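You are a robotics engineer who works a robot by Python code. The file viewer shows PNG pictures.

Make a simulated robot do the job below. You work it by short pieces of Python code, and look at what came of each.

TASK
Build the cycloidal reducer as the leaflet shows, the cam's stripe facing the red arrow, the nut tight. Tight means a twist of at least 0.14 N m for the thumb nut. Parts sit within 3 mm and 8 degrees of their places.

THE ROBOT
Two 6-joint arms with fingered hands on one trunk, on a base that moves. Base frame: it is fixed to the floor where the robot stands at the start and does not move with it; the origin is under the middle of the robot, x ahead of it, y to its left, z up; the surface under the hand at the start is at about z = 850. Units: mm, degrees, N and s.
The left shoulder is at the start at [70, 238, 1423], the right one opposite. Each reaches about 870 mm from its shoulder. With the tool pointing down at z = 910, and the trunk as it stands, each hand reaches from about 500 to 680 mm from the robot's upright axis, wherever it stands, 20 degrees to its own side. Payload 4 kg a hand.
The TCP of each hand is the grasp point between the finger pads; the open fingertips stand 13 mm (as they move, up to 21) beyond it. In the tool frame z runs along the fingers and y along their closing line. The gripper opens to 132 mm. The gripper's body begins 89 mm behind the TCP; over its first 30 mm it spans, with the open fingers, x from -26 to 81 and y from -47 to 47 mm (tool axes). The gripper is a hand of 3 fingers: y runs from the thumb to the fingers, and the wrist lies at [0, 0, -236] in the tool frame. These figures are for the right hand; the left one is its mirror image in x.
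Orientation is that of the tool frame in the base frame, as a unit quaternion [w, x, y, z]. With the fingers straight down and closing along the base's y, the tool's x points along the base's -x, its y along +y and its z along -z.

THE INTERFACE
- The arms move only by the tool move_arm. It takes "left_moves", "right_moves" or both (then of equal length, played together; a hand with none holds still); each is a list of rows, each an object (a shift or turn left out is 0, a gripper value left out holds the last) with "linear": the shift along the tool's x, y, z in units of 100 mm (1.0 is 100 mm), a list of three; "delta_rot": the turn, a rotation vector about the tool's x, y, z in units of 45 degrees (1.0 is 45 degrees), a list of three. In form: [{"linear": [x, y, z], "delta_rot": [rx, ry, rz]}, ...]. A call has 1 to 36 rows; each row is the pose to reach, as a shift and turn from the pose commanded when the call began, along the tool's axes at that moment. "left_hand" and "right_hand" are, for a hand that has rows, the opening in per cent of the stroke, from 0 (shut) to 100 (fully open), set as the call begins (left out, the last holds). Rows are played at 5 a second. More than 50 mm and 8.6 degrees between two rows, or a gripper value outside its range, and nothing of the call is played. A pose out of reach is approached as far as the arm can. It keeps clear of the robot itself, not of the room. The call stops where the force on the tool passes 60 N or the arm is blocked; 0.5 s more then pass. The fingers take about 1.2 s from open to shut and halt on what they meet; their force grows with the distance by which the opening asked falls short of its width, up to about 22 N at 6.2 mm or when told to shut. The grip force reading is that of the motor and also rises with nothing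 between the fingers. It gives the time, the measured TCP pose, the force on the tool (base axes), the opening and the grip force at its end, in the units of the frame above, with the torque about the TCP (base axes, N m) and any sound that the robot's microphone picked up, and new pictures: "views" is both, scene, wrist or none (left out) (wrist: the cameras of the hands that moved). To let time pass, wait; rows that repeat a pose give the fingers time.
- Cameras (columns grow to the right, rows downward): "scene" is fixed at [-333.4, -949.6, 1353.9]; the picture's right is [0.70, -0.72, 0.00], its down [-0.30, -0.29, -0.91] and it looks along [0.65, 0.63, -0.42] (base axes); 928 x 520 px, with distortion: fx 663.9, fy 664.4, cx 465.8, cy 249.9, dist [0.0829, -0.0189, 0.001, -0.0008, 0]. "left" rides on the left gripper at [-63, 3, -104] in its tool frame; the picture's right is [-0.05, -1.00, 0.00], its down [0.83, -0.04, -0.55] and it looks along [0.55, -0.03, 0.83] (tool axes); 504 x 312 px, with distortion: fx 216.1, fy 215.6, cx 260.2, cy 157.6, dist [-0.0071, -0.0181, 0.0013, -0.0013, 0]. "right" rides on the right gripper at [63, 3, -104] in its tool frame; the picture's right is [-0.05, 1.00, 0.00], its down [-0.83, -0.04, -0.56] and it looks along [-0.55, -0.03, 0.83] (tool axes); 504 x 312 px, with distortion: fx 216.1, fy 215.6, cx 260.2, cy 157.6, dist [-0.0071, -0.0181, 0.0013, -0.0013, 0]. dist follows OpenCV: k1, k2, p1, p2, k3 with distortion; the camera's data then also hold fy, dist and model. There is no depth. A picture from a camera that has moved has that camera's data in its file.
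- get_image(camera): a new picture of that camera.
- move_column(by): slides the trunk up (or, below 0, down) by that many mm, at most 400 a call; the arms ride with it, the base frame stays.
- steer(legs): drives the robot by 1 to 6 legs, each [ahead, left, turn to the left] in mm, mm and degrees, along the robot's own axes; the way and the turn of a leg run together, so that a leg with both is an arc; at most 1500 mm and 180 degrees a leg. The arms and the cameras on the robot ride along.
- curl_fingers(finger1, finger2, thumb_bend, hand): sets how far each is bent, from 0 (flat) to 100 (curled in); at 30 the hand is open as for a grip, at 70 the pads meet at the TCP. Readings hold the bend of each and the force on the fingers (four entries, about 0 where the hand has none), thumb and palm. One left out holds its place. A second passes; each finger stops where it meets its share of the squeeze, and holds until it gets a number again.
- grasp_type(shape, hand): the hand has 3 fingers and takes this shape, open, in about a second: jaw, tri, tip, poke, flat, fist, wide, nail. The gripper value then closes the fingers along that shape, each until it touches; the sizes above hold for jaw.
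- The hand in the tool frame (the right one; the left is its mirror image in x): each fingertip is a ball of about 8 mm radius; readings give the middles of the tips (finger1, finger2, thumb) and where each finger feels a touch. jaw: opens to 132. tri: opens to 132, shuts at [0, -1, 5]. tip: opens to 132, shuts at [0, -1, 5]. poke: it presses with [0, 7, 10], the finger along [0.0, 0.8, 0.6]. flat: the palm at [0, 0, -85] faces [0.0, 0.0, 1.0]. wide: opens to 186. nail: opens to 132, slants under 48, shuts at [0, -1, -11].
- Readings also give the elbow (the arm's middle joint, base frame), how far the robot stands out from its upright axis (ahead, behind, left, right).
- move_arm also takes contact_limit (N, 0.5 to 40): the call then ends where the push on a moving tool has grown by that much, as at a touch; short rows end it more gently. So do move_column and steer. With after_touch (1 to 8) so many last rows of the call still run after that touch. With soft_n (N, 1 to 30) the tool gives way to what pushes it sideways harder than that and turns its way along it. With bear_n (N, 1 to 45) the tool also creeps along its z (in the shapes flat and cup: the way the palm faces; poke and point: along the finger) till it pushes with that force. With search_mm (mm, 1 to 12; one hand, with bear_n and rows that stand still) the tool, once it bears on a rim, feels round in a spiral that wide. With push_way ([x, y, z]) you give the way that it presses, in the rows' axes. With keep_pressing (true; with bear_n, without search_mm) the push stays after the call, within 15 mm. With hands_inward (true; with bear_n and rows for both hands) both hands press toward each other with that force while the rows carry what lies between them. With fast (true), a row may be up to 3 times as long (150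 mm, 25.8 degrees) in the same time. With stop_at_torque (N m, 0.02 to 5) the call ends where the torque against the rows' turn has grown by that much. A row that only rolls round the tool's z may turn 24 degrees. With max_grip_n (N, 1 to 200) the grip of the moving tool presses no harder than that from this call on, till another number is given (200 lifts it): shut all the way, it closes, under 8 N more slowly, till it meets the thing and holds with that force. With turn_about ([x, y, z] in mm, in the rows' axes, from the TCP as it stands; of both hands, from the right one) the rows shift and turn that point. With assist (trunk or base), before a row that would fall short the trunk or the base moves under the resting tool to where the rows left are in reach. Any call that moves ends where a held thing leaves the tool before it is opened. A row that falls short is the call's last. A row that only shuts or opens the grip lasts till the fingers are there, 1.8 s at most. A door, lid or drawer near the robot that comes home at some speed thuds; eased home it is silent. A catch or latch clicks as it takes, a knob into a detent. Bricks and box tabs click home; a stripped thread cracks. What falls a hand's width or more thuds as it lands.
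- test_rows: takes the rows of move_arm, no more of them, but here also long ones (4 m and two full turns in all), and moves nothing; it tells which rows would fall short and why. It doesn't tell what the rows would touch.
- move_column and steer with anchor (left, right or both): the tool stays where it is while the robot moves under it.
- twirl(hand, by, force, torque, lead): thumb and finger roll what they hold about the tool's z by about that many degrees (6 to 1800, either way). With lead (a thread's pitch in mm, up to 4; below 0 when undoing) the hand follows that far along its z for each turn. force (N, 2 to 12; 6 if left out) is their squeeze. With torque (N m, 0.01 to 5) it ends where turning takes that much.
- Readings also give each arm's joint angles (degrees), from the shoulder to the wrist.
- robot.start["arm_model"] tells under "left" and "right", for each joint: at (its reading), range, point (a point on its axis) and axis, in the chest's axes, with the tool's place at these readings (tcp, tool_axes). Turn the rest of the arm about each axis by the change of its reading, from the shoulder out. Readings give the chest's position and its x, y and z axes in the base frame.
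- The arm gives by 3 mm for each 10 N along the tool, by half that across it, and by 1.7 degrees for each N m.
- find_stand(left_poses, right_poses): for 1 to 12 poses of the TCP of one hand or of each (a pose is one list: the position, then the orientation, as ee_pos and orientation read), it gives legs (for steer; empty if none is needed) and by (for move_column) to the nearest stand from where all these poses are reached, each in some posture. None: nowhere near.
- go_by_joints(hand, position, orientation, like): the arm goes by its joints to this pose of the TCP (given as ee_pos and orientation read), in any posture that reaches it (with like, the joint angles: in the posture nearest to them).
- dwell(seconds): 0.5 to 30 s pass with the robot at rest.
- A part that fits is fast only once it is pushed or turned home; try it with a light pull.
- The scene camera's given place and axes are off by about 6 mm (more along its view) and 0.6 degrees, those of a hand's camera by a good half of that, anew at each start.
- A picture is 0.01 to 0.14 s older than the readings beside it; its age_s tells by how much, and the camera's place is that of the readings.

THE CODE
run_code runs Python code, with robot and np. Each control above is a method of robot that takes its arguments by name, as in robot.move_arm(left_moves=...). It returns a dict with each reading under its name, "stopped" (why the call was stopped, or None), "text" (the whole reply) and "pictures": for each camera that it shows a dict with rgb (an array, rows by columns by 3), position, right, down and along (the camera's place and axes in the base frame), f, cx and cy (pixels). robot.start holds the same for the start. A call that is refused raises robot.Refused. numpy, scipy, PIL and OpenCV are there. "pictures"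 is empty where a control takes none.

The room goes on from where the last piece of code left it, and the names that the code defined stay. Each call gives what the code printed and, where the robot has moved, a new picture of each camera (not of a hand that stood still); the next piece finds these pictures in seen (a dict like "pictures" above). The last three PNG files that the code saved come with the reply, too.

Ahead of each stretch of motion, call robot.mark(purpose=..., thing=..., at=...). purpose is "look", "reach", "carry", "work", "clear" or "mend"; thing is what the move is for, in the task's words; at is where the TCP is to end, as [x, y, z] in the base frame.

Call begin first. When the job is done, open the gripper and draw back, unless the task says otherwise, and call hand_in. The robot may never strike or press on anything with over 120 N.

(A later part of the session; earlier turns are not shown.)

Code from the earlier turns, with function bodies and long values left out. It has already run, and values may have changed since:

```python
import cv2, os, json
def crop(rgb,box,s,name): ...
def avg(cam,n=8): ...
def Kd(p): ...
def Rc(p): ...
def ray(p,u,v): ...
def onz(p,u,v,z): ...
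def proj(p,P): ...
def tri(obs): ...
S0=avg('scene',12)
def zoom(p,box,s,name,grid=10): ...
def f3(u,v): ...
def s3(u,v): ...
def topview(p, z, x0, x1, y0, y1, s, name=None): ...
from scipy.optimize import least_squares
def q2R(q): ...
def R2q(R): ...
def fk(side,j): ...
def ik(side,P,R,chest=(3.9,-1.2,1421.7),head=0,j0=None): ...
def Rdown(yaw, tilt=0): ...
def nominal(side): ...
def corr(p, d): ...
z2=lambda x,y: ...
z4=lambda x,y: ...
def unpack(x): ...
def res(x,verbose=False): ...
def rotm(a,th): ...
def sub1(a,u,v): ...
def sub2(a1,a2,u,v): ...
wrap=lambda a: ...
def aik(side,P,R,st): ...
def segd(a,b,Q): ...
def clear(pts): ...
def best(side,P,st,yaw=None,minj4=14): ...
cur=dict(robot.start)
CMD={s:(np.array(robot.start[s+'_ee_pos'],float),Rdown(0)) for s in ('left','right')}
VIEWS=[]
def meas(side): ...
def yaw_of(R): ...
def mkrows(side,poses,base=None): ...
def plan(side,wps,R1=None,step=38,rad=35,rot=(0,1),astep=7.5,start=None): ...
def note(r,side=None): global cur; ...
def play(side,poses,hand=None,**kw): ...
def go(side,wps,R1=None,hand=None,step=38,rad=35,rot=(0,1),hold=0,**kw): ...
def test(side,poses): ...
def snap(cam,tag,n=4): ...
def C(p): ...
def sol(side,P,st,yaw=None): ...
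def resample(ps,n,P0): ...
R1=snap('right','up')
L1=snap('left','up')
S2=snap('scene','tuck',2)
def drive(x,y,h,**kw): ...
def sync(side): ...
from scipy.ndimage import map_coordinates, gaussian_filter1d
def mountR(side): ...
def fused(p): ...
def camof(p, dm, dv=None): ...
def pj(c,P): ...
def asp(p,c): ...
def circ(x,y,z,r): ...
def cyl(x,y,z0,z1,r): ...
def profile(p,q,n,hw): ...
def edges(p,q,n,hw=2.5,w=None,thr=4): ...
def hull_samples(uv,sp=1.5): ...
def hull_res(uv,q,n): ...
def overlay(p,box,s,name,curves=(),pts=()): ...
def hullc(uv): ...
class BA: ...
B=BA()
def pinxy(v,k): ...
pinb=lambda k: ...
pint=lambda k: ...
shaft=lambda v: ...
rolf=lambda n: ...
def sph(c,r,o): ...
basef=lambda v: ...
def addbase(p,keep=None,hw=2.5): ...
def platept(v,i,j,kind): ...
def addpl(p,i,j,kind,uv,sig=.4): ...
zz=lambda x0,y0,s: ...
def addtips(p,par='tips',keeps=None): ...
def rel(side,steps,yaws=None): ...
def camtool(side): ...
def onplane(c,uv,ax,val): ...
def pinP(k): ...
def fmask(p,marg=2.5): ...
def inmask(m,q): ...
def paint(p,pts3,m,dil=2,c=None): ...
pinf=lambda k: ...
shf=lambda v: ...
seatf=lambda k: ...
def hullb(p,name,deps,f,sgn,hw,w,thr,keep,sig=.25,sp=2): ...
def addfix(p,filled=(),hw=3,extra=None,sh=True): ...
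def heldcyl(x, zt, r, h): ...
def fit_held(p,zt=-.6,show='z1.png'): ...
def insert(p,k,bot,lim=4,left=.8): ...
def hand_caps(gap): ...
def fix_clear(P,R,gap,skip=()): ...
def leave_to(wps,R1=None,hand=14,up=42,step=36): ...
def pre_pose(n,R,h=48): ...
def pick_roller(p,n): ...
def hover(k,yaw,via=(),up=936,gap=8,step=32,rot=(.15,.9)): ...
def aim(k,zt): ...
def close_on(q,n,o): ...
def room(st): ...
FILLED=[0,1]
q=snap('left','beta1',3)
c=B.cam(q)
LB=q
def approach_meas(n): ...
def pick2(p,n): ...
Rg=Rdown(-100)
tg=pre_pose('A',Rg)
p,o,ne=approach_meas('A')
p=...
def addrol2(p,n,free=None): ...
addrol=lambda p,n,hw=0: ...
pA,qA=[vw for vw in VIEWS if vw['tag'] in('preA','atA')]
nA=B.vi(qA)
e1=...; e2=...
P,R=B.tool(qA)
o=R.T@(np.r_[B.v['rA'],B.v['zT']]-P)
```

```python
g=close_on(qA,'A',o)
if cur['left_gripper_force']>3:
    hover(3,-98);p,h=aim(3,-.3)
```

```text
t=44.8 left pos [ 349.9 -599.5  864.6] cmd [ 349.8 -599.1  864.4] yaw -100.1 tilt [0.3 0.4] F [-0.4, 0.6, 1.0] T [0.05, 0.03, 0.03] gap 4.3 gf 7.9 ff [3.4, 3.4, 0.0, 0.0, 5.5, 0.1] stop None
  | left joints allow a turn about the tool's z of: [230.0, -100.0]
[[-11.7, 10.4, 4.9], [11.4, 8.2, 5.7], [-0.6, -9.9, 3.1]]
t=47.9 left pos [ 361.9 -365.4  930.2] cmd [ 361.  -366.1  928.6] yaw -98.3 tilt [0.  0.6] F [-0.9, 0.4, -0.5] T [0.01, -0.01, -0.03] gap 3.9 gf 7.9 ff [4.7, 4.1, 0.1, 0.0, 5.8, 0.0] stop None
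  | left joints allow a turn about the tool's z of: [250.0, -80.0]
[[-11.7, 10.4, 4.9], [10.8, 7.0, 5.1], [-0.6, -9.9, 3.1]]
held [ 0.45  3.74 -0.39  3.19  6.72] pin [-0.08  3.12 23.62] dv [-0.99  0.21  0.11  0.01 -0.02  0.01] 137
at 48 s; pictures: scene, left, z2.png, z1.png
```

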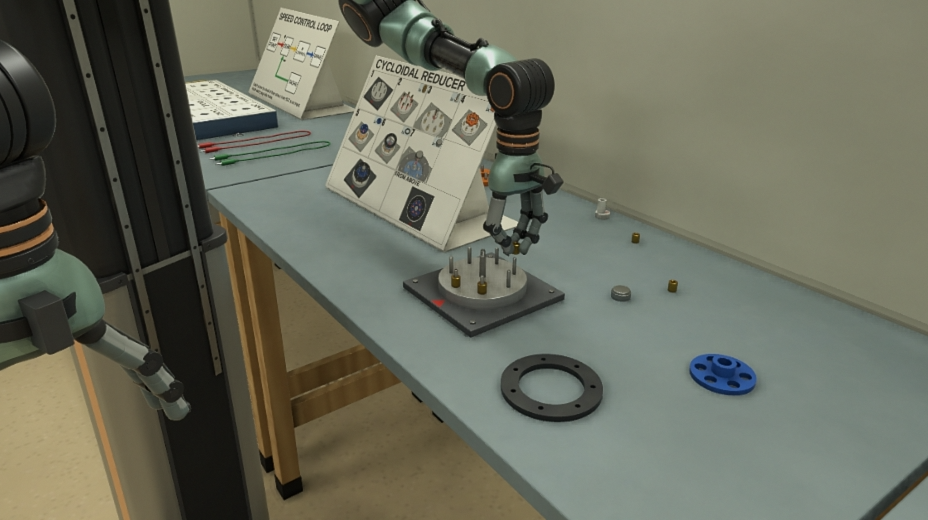

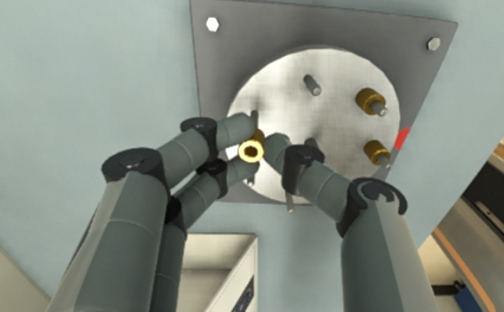

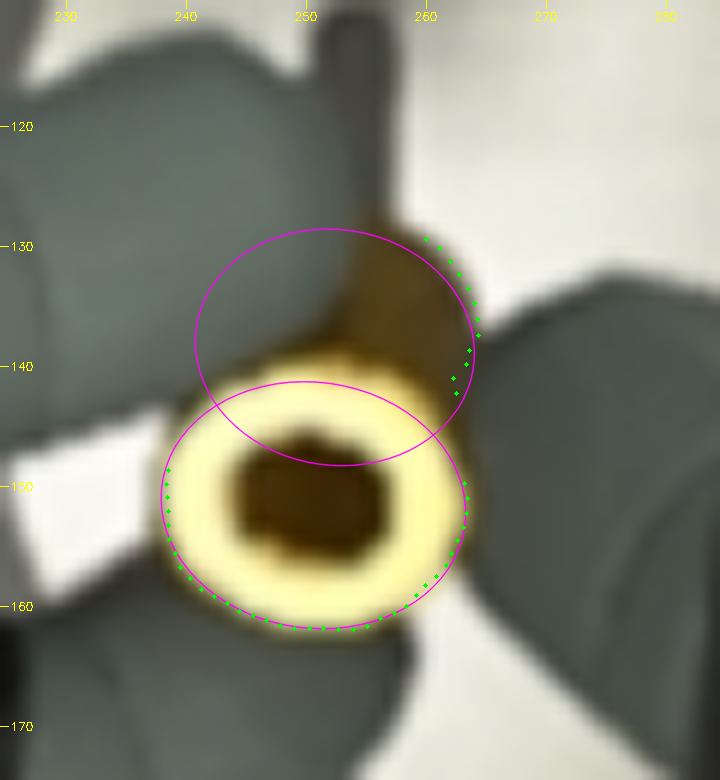

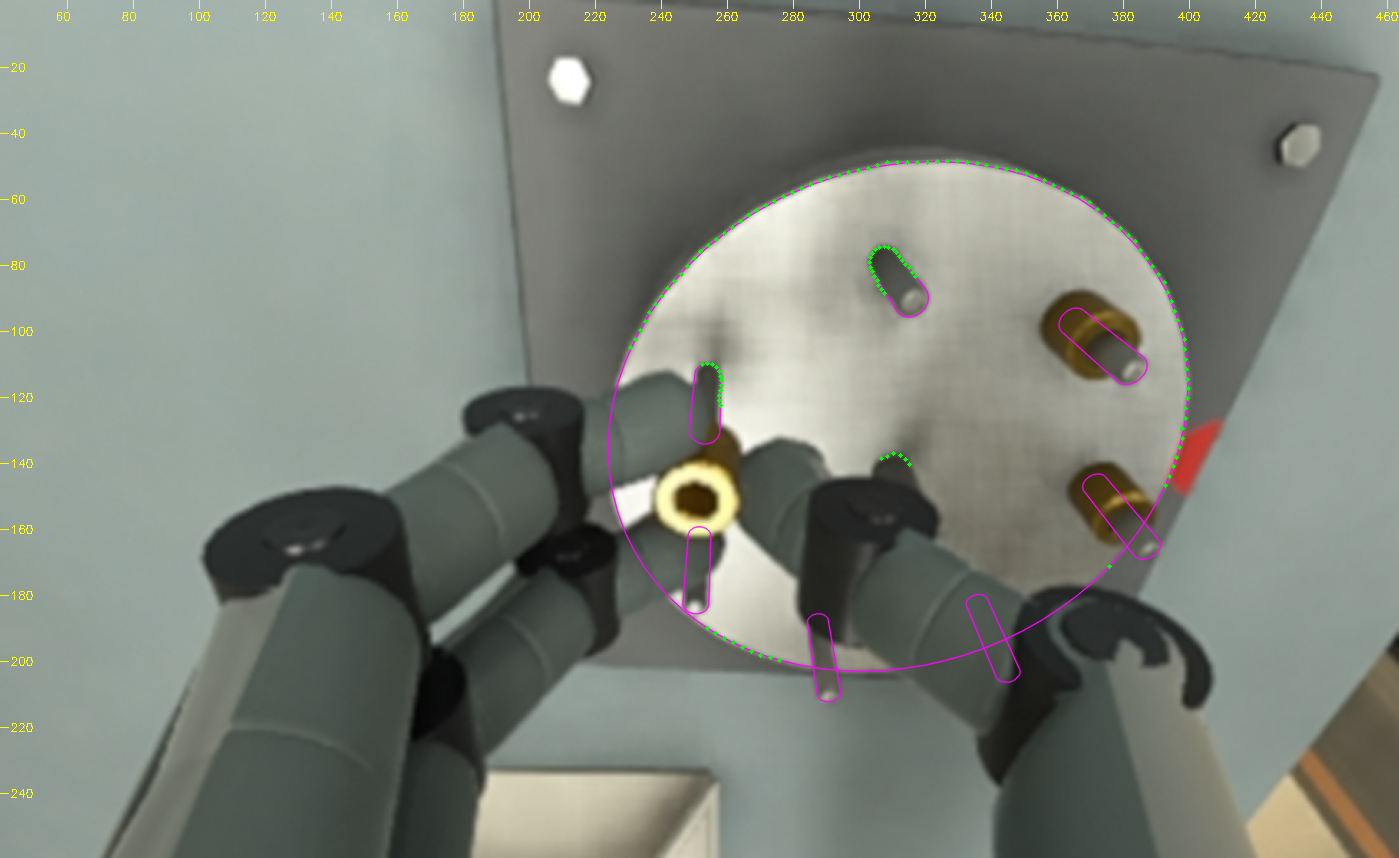

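```python
def seated(k):
    q=snap('left','in%d'%k,1);P=np.array(cur['left_ee_pos']);return not cur['stopped'] or P[2]<897.5
r=insert(p,3,(0,3.25))
if seated(3):
    FILLED.append(3)
    Rg=Rdown(-100);tg=pre_pose('B',Rg);robot.mark(purpose='reach',thing='roller',at=[float(tg[0]),float(tg[1]),864.5])
    leave_to([(tg[0]-25,tg[1]+25,935),tg],Rg,up=30)
    p,o,ne=approach_meas('B')
    if ne>25 and abs(B.v[B.vi(p)][:3]).max()<1.6 and pick2(p,'B'):
        hover(4,-103);p,h=aim(4,-.3)
```

```text
corr [-0.14 -0.06  0.  ] gap 10.2
t=51.2 left pos [ 360.  -364.1  894. ] cmd [ 360.  -364.1  894. ] yaw -98.1 tilt [0.1 0.2] F [-0.4, 0.1, -0.5] T [0.01, 0.0, 0.01] gap 3.9 gf 7.8 ff [5.9, 4.9, 0.0, 0.0, 6.5, 0.0] stop stopped in row 13 (left hand): the force on the tool changed by as much as was asked; the commanded pose now lies on the row's line, as far along as the tool got
  | left joints allow a turn about the tool's z of: [250.0, -90.0] | stopped in row 13 (left hand): the force on the tool changed by as much as was asked; the commanded pose now lies on the row's line, as far along as the tool got
t=55.5 left pos [ 537.6 -545.1  898.5] cmd [ 535.9 -540.6  898.9] yaw -100.0 tilt [0.3 0.4] F [0.1, -0.4, 0.0] T [0.0, 0.02, -0.02] gap 17.1 gf 0.0 ff [0.0, 0.0, 0.0, 0.0, 0.1, 0.0] stop None
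  | left joints allow a turn about the tool's z of: [220.0, -110.0]
pre B [ 2.15  1.44 47.95] [ 538.9 -540.9] [-0.73  0.63  0.15  0.01  0.01  0.  ] 49
t=58.0 left pos [ 537.3 -541.4  865.1] cmd [ 535.1 -538.6  864.8] yaw -100.0 tilt [0.2 0.5] F [-0.4, 0.2, -0.7] T [-0.01, 0.01, -0.01] gap 22.7 gf 0.0 ff [0.0, 0.0, 0.0, 0.1, 0.1, 0.1] stop None
  | left joints allow a turn about the tool's z of: [220.0, -120.0]
roller in tool [ 0.02  1.39 14.3 ]
t=59.6 left pos [ 534.3 -540.6  865. ] cmd [ 533.8 -539.   864.3] yaw -100.0 tilt [0.2 0.5] F [-0.4, 0.2, 0.1] T [0.04, 0.01, -0.01] gap 3.0 gf 8.4 ff [4.3, 5.0, 0.0, 0.0, 6.9, 0.0] stop None
  | left joints allow a turn about the tool's z of: [220.0, -120.0]
[[-12.2, 8.6, 5.4], [12.3, 11.1, 5.0], [0.0, -9.1, 4.5]]
t=63.3 left pos [ 368.3 -325.8  930.6] cmd [ 368.  -323.1  928.7] yaw -102.9 tilt [-0.3  0.2] F [-0.3, 0.7, 0.5] T [0.05, 0.0, 0.06] gap 2.4 gf 8.1 ff [5.2, 5.3, 0.0, 0.0, 6.6, 0.0] stop None
  | left joints allow a turn about the tool's z of: [260.0, -80.0]
[[-12.1, 7.2, 5.4], [12.3, 11.1, 5.0], [0.0, -9.1, 4.5]]
held [1.75 4.96 1.29 4.11 6.73] pin [ 3.02  2.82 23.57] dv [-0.4   0.35  0.31  0.01  0.01  0.01] 149
at 63 s; pictures: scene, left, z0.png, z2.png, z1.png
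```

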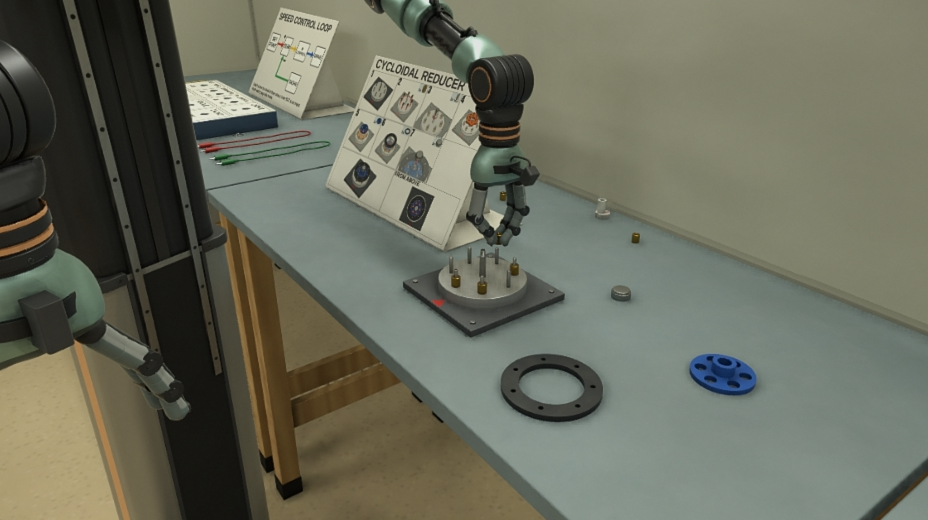

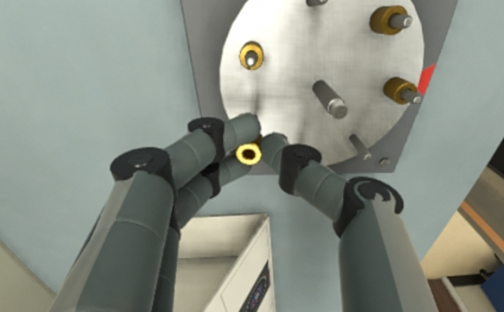

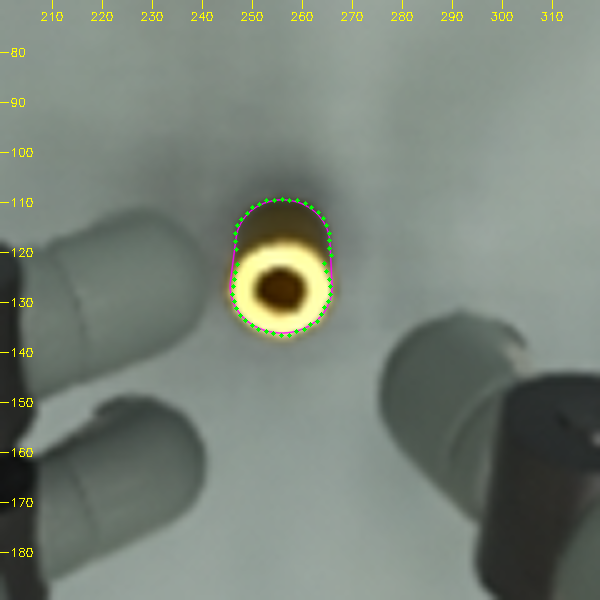

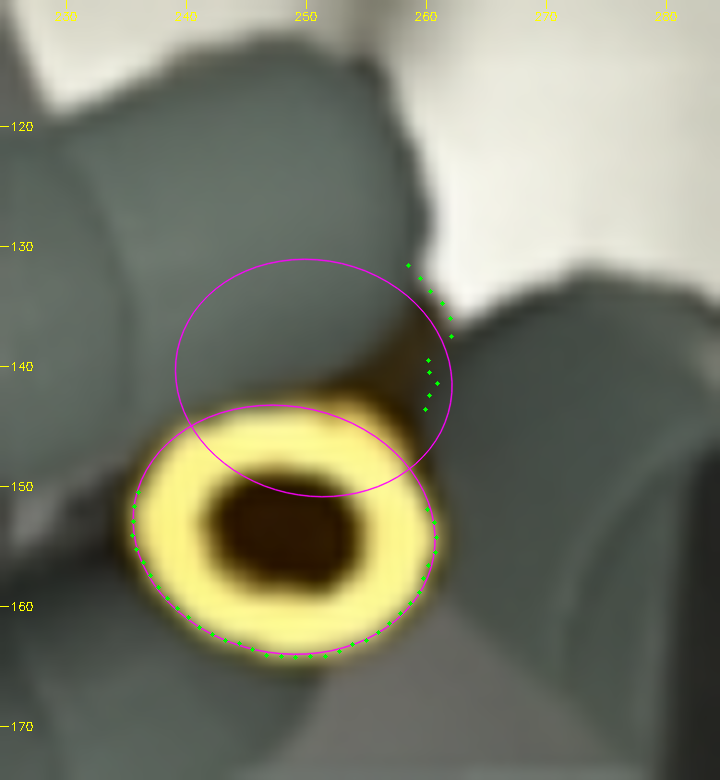

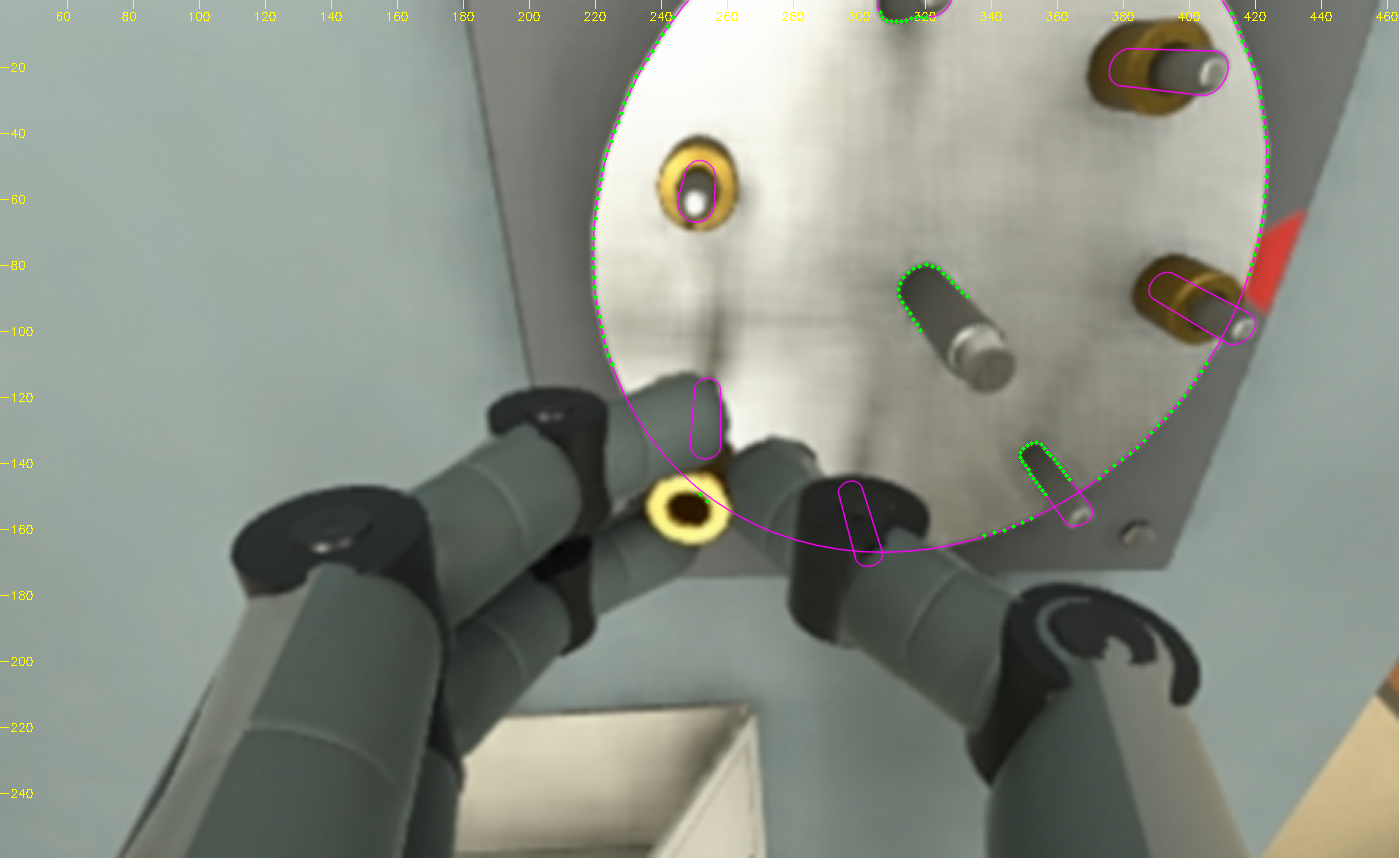

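```python
def arm_clear(ps):
    ch=cur['chest position'];st=(ch[0],ch[1],np.degrees(np.arctan2(cur['chest axes'][0][1],cur['chest axes'][0][0])),ch[2]);out=[]
    for P,R in ps:
        so=[(clear(pp),j) for j,m,pp in aik('left',P,R,st) if j[1]<89 and j[5]<0]
        out.append(round(so[0][0]) if so else None)
    return out
r=insert(p,4,(1.5,4.3))
if seated(4):
    FILLED.append(4)
    Rg=Rdown(-75);tg=pre_pose('C',Rg);robot.mark(purpose='reach',thing='roller',at=[float(tg[0]),float(tg[1]),864.5])
    wp=[(tg[0]-35,tg[1]+10,935),tg];cl=arm_clear(plan('left',[CMD['left'][0]+[0,0,52]]+wp+[tg-[0,0,35]],Rg));print(cl)
    if None not in cl and min(cl)>85:
        leave_to(wp,Rg,up=30)
        p,o,ne=approach_meas('C')
        if ne>25 and abs(B.v[B.vi(p)][:3]).max()<1.6 and pick2(p,'C'):
            hover(2,-62,via=[(420,-410,938)],gap=6);p,h=aim(2,-.3)
```

```text
corr [-1.11  1.81  0.  ] gap 10.2
t=66.7 left pos [ 368.2 -323.2  894.7] cmd [ 368.2 -323.2  894.7] yaw -102.9 tilt [-0.3  0.2] F [-0.3, 1.2, 2.4] T [-0.01, 0.01, -0.03] gap 2.0 gf 7.3 ff [5.6, 6.2, 0.0, 0.0, 8.6, 0.0] stop stopped in row 13 (left hand): the force on the tool changed by as much as was asked; the commanded pose now lies on the row's line, as far along as the tool got
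  | left joints allow a turn about the tool's z of: [250.0, -90.0] | stopped in row 13 (left hand): the force on the tool changed by as much as was asked; the commanded pose now lies on the row's line, as far along as the tool got
[156, 162, 156, 146, 138, 133, 129, 127, 122, 112, 111, 114]
t=70.5 left pos [ 656.4 -404.3  896.8] cmd [ 653.5 -405.2  898.7] yaw -75.4 tilt [0.2 0.3] F [-0.3, -0.1, 0.0] T [-0.01, 0.0, -0.01] gap 18.2 gf 0.2 ff [0.0, 0.1, 0.1, 0.0, 0.1, 0.0] stop None
  | left joints allow a turn about the tool's z of: [230.0, -100.0]
pre C [-0.19 -0.88 45.74] [ 655.8 -404.1] [ 0.02 -0.12 -0.09  0.    0.   -0.  ] 51
t=73.2 left pos [ 650.2 -407.   865.8] cmd [ 650.3 -406.7  866.9] yaw -74.9 tilt [0.1 0.3] F [-0.4, -0.8, -0.5] T [-0.02, -0.01, 0.03] gap 23.3 gf 0.1 ff [0.0, 0.0, 0.1, 0.0, 0.0, 0.1] stop None
  | left joints allow a turn about the tool's z of: [230.0, -110.0]
roller in tool [ 0.6   4.42 15.  ]
t=74.9 left pos [ 651.6 -405.2  866. ] cmd [ 652.1 -406.2  865.7] yaw -74.9 tilt [0.1 0.3] F [0.0, 0.2, 0.0] T [0.03, -0.01, 0.01] gap 1.2 gf 6.7 ff [2.9, 4.0, 0.0, 0.1, 5.8, 0.0] stop None
  | left joints allow a turn about the tool's z of: [230.0, -110.0]
[[-11.8, 9.1, 5.2], [11.5, 9.7, 5.7], [0.2, -10.3, 3.7]]
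t=78.9 left pos [ 322.  -392.6  926.9] cmd [ 324.3 -389.6  926.7] yaw -62.1 tilt [0.3 0.3] F [0.2, 0.1, -0.3] T [0.02, 0.01, 0.0] gap 0.7 gf 7.6 ff [6.2, 6.3, 0.1, 0.0, 7.0, 0.0] stop None
  | left joints allow a turn about the tool's z of: [290.0, -50.0]
[[-11.8, 8.2, 5.8], [12.0, 8.2, 4.9], [-0.1, -8.9, 3.9]]
held [-0.48  5.45 -0.45  3.39  7.05] pin [ 1.12  5.44 19.83] dv [-0.23  0.84  0.46  0.01 -0.    0.  ] 77
at 79 s; pictures: scene, left, z0.png, z2.png, z1.png
```

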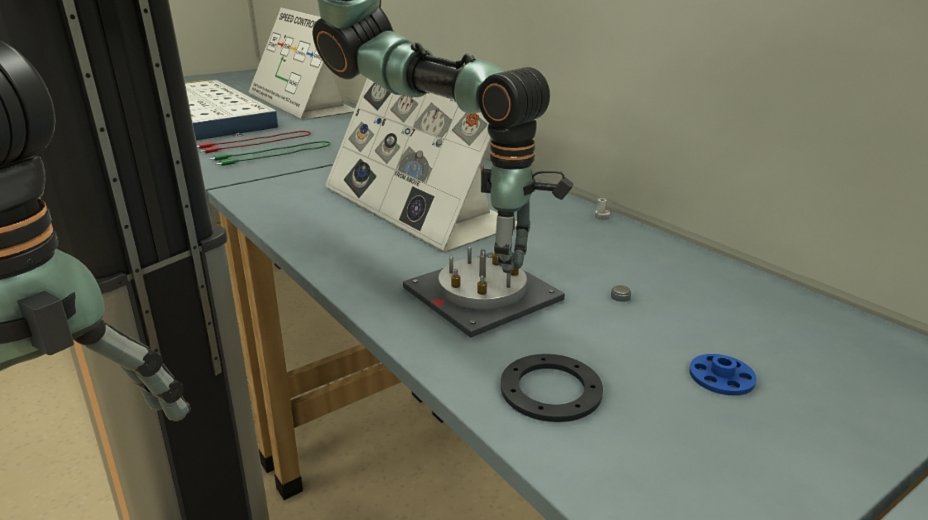

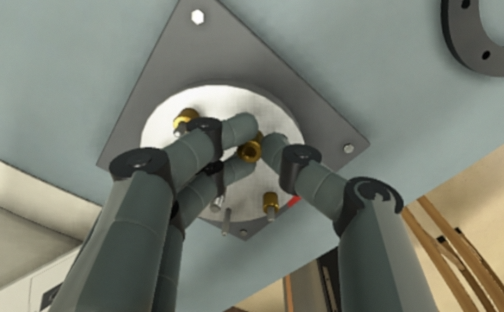

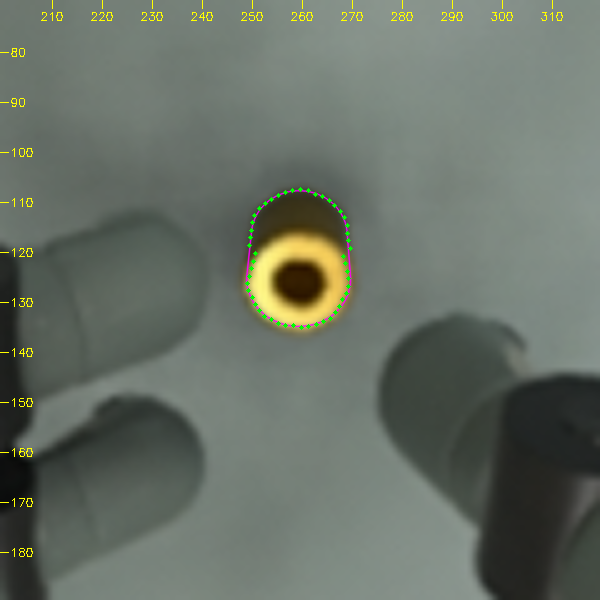

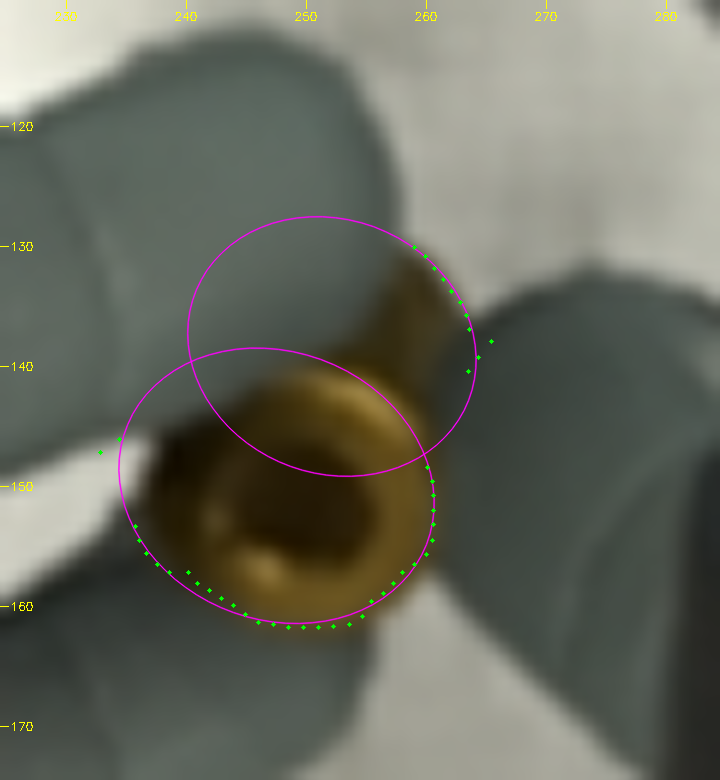

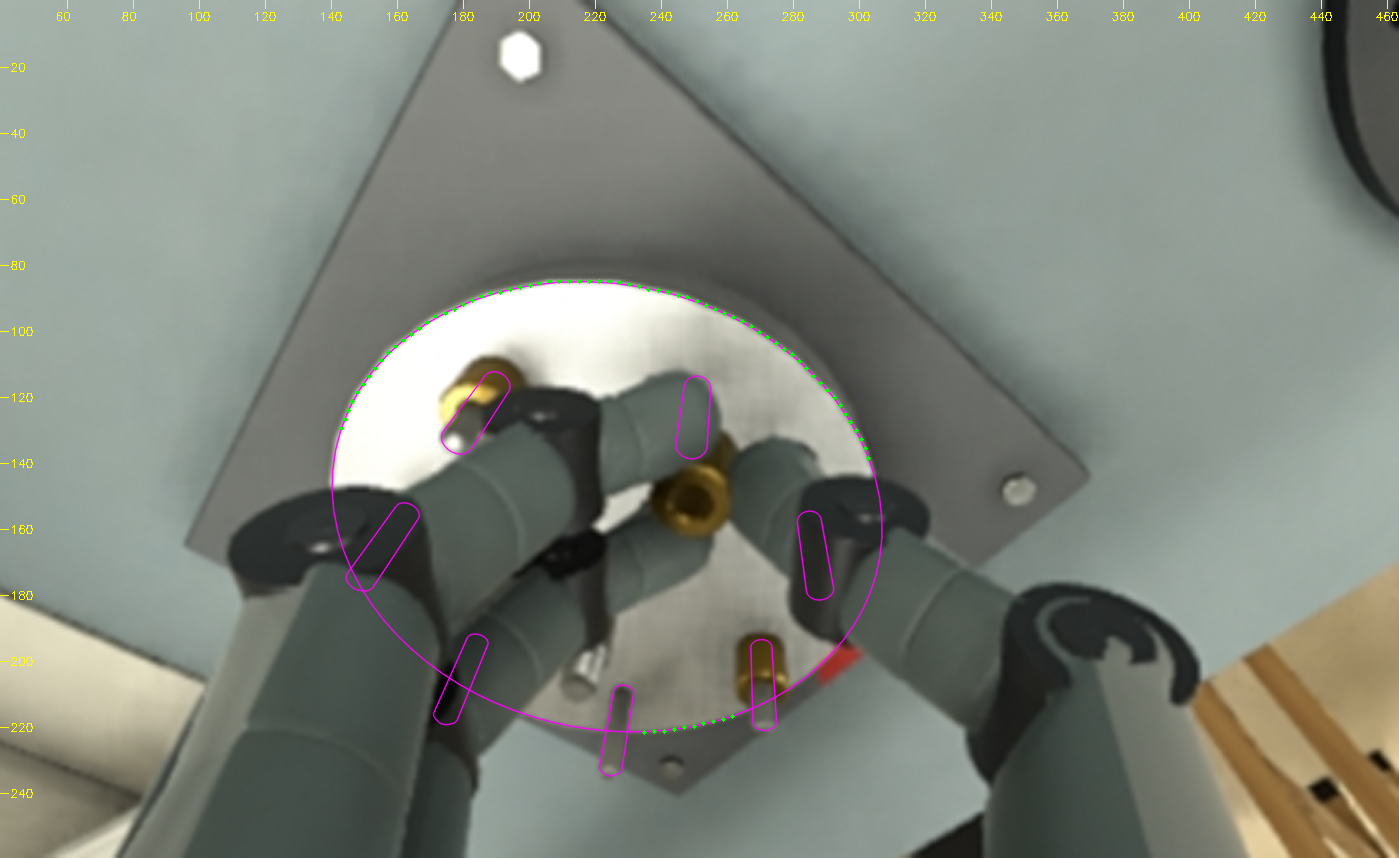

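```python
r=insert(p,2,(.3,3.6),left=1.2)
ok=seated(2);print(ok);zoom(VIEWS[-1],(180,80,340,210),5,'z1.png')
T=[(772,117,864),(772,117,900),(735,0,925),(712,23,872),(712,23,915),(646,-92,864),(646,-92,905),(690,-200,925),(660,-290,935),(712,-298,880),(298,-294,894),(298,-294,936),(342,-290,894),(323,-337,950),(323,-337,895)]
out=[]
for h in range(-92,-69,3):
  for x in range(30,91,10):
    for y in range(-80,81,10):
      rm=room(np.array([x,y,h]))
      if rm[0]<28 or rm[1]<25: continue
      for z in (1475,1490):
        ss=[]
        for P in T:
            s_=sol('left',P,(x,y,h,z))
            if s_ is None: break
            ss.append(s_)
        else: out.append((round(min(s[0] for s in ss)),round(min(s[1] for s in ss)),(x,y,h,z),np.round(rm)))
out.sort(key=lambda o:-(o[0]+1.5*min(o[1],8)))
for o in out[:10]: print(o)
```

```text
corr [1.25 1.58 0.  ] gap 6.4
t=81.2 left pos [ 323.9 -389.4  913. ] cmd [ 323.9 -389.4  913. ] yaw -62.1 tilt [0.3 0.3] F [-1.6, -2.2, -2.1] T [-0.01, 0.03, -0.01] gap 0.5 gf 7.9 ff [6.5, 6.6, 0.0, 0.0, 8.4, 0.0] stop stopped in row 9 (left hand): the force on the tool changed by as much as was asked; the commanded pose now lies on the row's line, as far along as the tool got
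  | left joints allow a turn about the tool's z of: [280.0, -50.0] | stopped in row 9 (left hand): the force on the tool changed by as much as was asked; the commanded pose now lies on the row's line, as far along as the tool got
False
(68, 6, (40, 0, -77, 1490), array([54., 52.]))
(64, 8, (40, -20, -74, 1490), array([55., 71.]))
(68, 5, (50, 10, -77, 1490), array([46., 38.]))
(66, 6, (50, 20, -77, 1490), array([48., 32.]))
(70, 3, (40, -10, -77, 1490), array([52., 59.]))
(62, 8, (40, -10, -74, 1490), array([57., 65.]))
(68, 4, (50, -30, -74, 1490), array([44., 71.]))
(66, 5, (50, -20, -74, 1490), array([45., 63.]))
(70, 2, (50, 0, -77, 1490), array([44., 45.]))
(70, 2, (60, 10, -77, 1490), array([36., 31.]))
at 81 s; pictures: scene, left, z1.png
```

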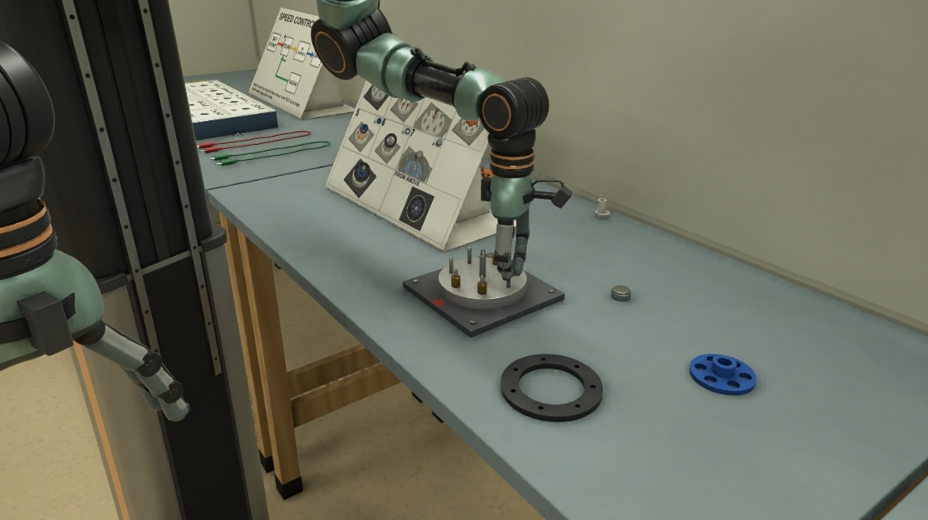

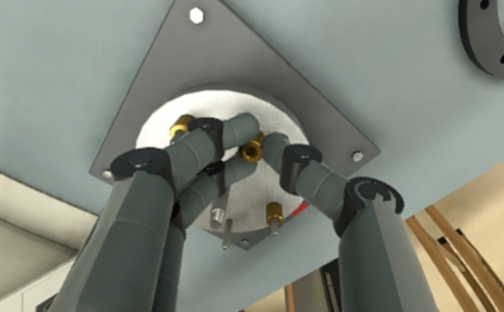

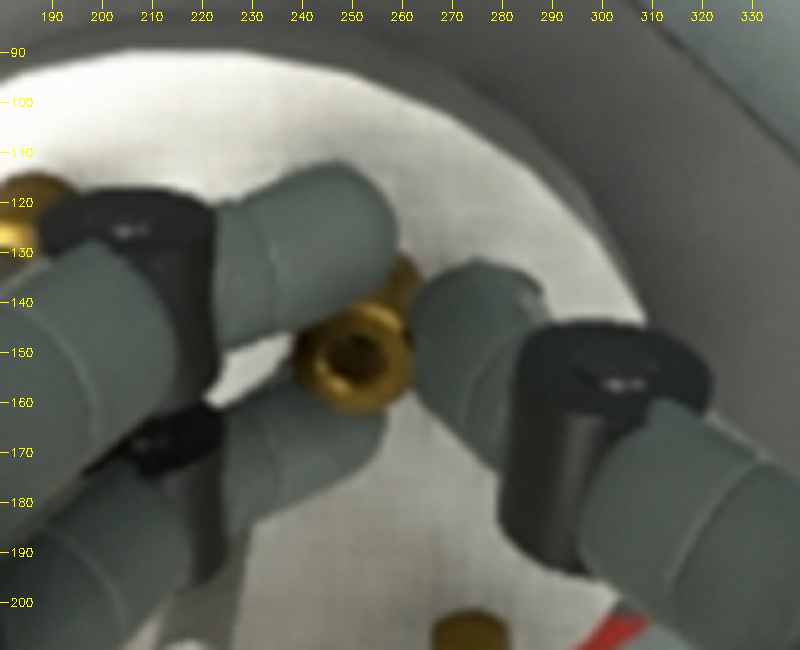

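```python
q=snap('left','mid2',3)
for hw in (4,2.5): addfix(q,FILLED,hw);B.solve()
P,R=B.tool(q);o=R.T@(pinP(2)-P);print(P,o)
F=np.array(robot.dwell(seconds=.5)['left_force']);print(F,R.T@F)
```

```text
[ 324.41863468 -389.24093043  913.74727846] [0.41097581 3.00282467 6.65998034]
[-1.2 -2.2 -0.3] [-1.38245951 -2.09280084  0.28105224]
at 82 s; pictures: scene
```

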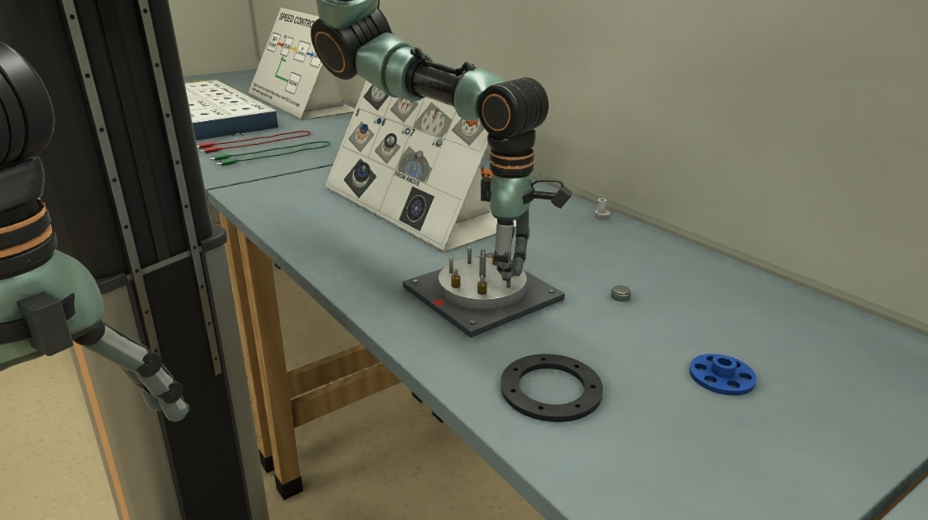

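```python
d=R@np.array([-.2,-1.3,0]);d[2]=0
r=play('left',rel('left',[d-[0,0,z] for z in (1,3,6,9.5,13,16,18,19)]),contact_limit=6)
q=snap('left','in2',1);zoom(q,(180,80,340,210),5,'z1.png')
```

```text
t=83.5 left pos [ 321.9 -389.   894.6] cmd [ 322.8 -390.2  894. ] yaw -62.1 tilt [0.5 0.4] F [-0.8, -1.7, 3.9] T [0.01, 0.0, 0.0] gap 0.4 gf 8.1 ff [7.4, 6.8, 0.1, 0.1, 9.6, 0.0] stop None
  | left joints allow a turn about the tool's z of: [280.0, -50.0]
at 84 s; pictures: scene, left, z1.png
```

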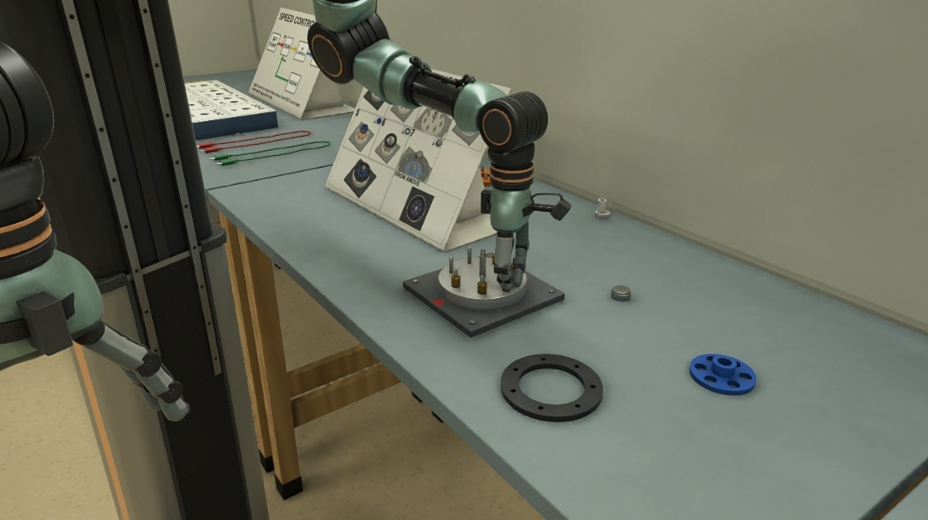

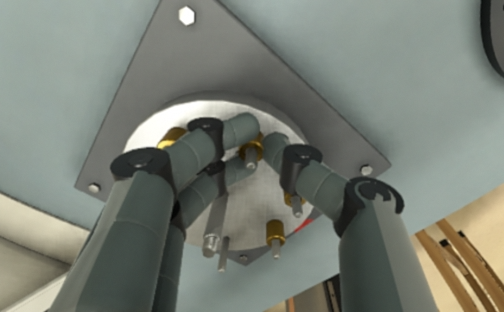

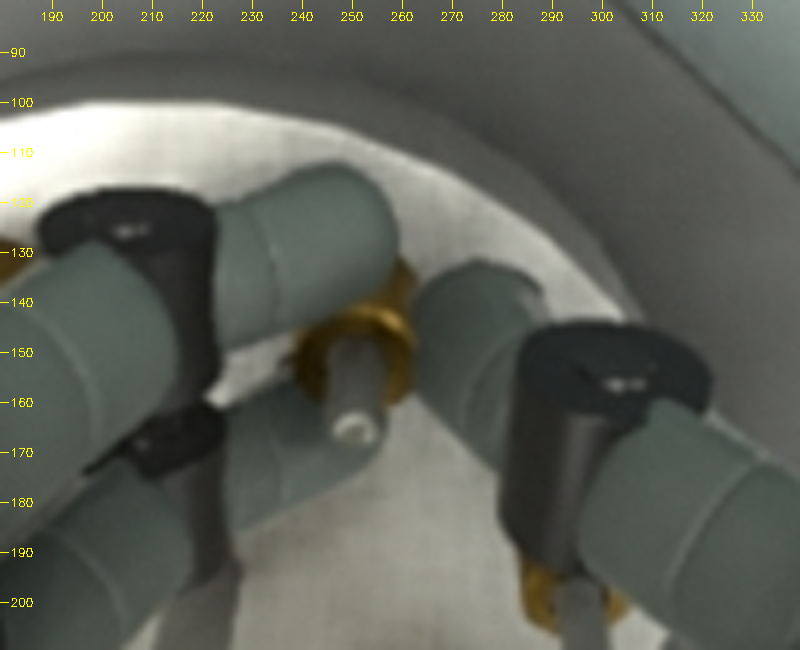

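```python
FILLED.append(2)
print(tri([(asp(L1,B.cam(L1)),284,231),(asp(S0,B.cam(S0)),*z4(303,222))]))
Sc=asp(S0,B.cam(S0));zT=B.v['zT'][0]
print([onz(Sc,*z4(843,353),z).round() for z in (1112,1116,1120)],onz(Sc,*z4(580,1003),zT).round(),onz(Sc,522,223,zT).round())
print('wall',[onz(Sc,*uv,zT).round() for uv in [(900,330),(700,246),(545,186)]],'G',onz(asp(R1,B.cam(R1)),499.3,248.2,858).round())
robot.mark(purpose='reach',thing='roller',at=[772.,117.,864.5])
wp=[(420,-440,955),(545,-505,955)];Rg=Rdown(-110)
print(arm_clear(plan('left',[CMD['left'][0]+[0,0,52]]+wp,Rg)))
leave_to(wp,Rg,up=30)
q=snap('left','nutview',3);Sq=snap('scene','five',3)
overlay(Sq,(420,230,530,310),9,'z2.png',[hullc(pj(B.cam(Sq),seatf(k)(B.v))) for k in FILLED])
zoom(Sq,(580,185,625,230),16,'z1.png')
```

```text
(array([ 573.2358039 ,  212.91029394, 1114.87894166]), [array([-0.7,  1. ]), array([0.4, 0.3])])
[array([ 544., -194., 1112.]), array([ 529., -207., 1116.]), array([ 515., -219., 1120.])] [ 389. -186.  851.] [ 578. -204.  851.]
wall [array([ 655., -817.,  851.]), array([ 719., -496.,  851.]), array([ 771., -107.,  851.])] G [773. 119. 858.]
[218, 214, 191, 171, 156, 147, 143, 145, 150, 154]
t=87.0 left pos [ 548.  -503.3  954.7] cmd [ 545. -505.  955.] yaw -110.1 tilt [0.1 0.2] F [0.5, 0.9, 0.0] T [0.01, -0.03, 0.0] gap 17.9 gf 0.1 ff [0.0, 0.0, 0.0, 0.0, 0.0, 0.1] stop None
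  | left joints allow a turn about the tool's z of: [220.0, -120.0]
at 87 s; pictures: scene, left, z2.png, z1.png
```

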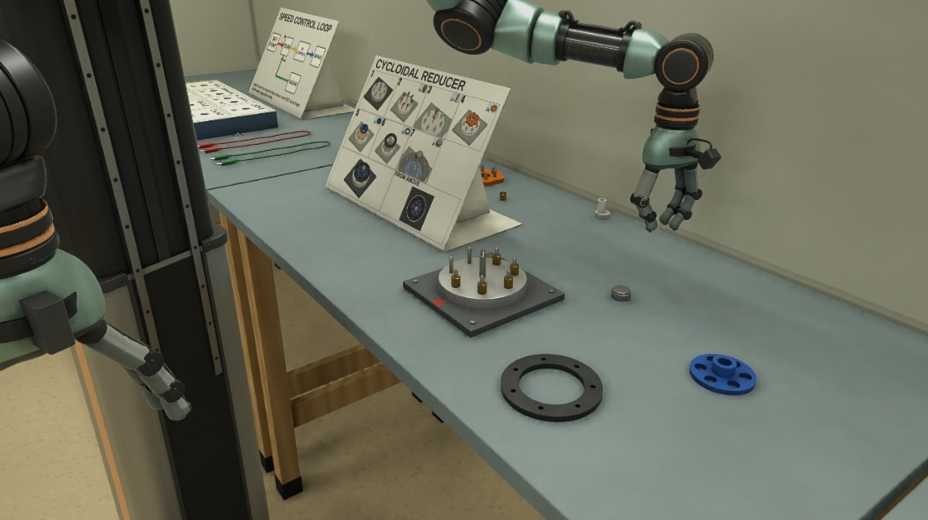

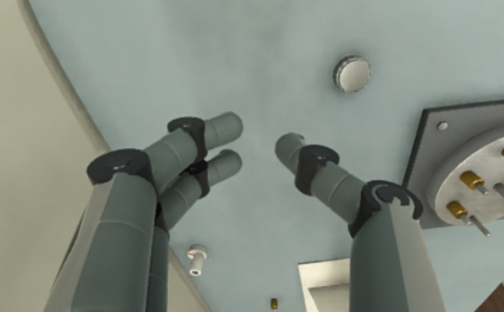

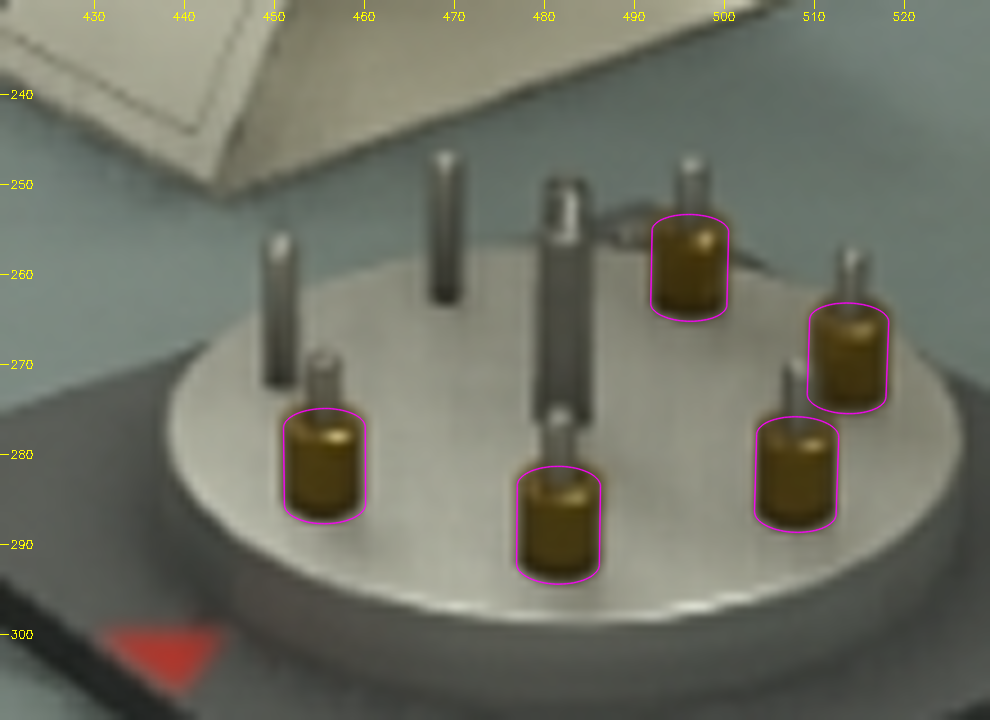

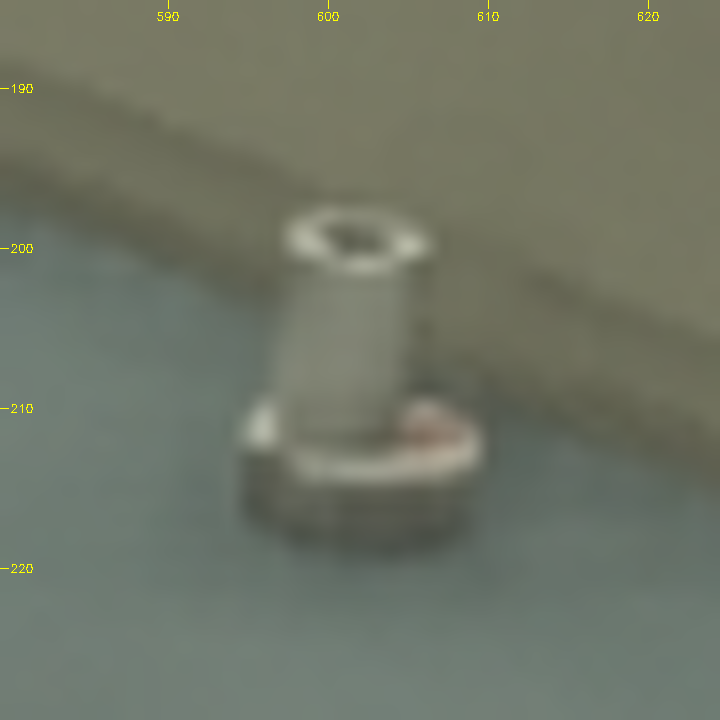

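```python
LN=q
e=addrol2(LN,'D');B.solve();cN=B.cam(LN)
def edge_scan(p,c,pts,axis,rng=14):
    out=[]
    for u,v in pts:
        n=np.array([[1.,0]]) if axis==0 else np.array([[0,1.]])
        t,pr=profile(p,np.array([[u,v]],float),n,rng);g=gaussian_filter1d(pr[0,:,2]-pr[0,:,0],6);d=np.abs(np.gradient(g));i=d.argmax();uv=np.array([u,v])+t[i]*n[0]
        out.append(np.r_[onplane(c,uv,2,zT)[:2],uv])
    return np.array(out)
w1=edge_scan(LN,cN,[(33,10),(47,45),(66,85),(88,120),(183,268),(200,295)],0);print(w1.round())
w2=edge_scan(S2,B.cam(S2),[(900,328),(800,287),(700,249),(660,232),(580,200),(545,187),(515,175)],1,8);print(w2.round())
w3=edge_scan(R1,B.cam(R1),[(30,232),(200,246),(280,250),(320,252),(470,257),(495,257)],1,8);print(w3.round())
for w in(w1,w2,w3): print(np.polyfit(w[:,1],w[:,0],1))
zoom(LN,(160,225,300,312),9,'z1.png');zoom(LN,(320,45,385,105),12,'z2.png')
```

```text
[[ 701. -624.   32.   10.]
 [ 706. -597.   49.   45.]
 [ 712. -562.   72.   85.]
 [ 717. -526.   92.  120.]
 [ 753. -249.  189.  268.]
 [ 778. -153.  201.  295.]]
[[ 670. -813.  900.  325.]
 [ 692. -674.  800.  285.]
 [ 721. -495.  700.  246.]
 [ 735. -409.  660.  230.]
 [ 769. -203.  580.  197.]
 [ 785.  -96.  545.  183.]
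 [ 804.    8.  515.  171.]]
[[ 641. -996.   30.  230.]
 [ 704. -617.  200.  244.]
 [ 732. -433.  280.  248.]
 [ 747. -338.  320.  250.]
 [ 780.   45.  470.  250.]
 [ 825.  144.  495.  257.]]
[1.53512037e-01 7.97304759e+02]
[1.62515527e-01 8.01437619e+02]
[1.47758686e-01 7.92130828e+02]
at 87 s; pictures: z1.png, z2.png
```

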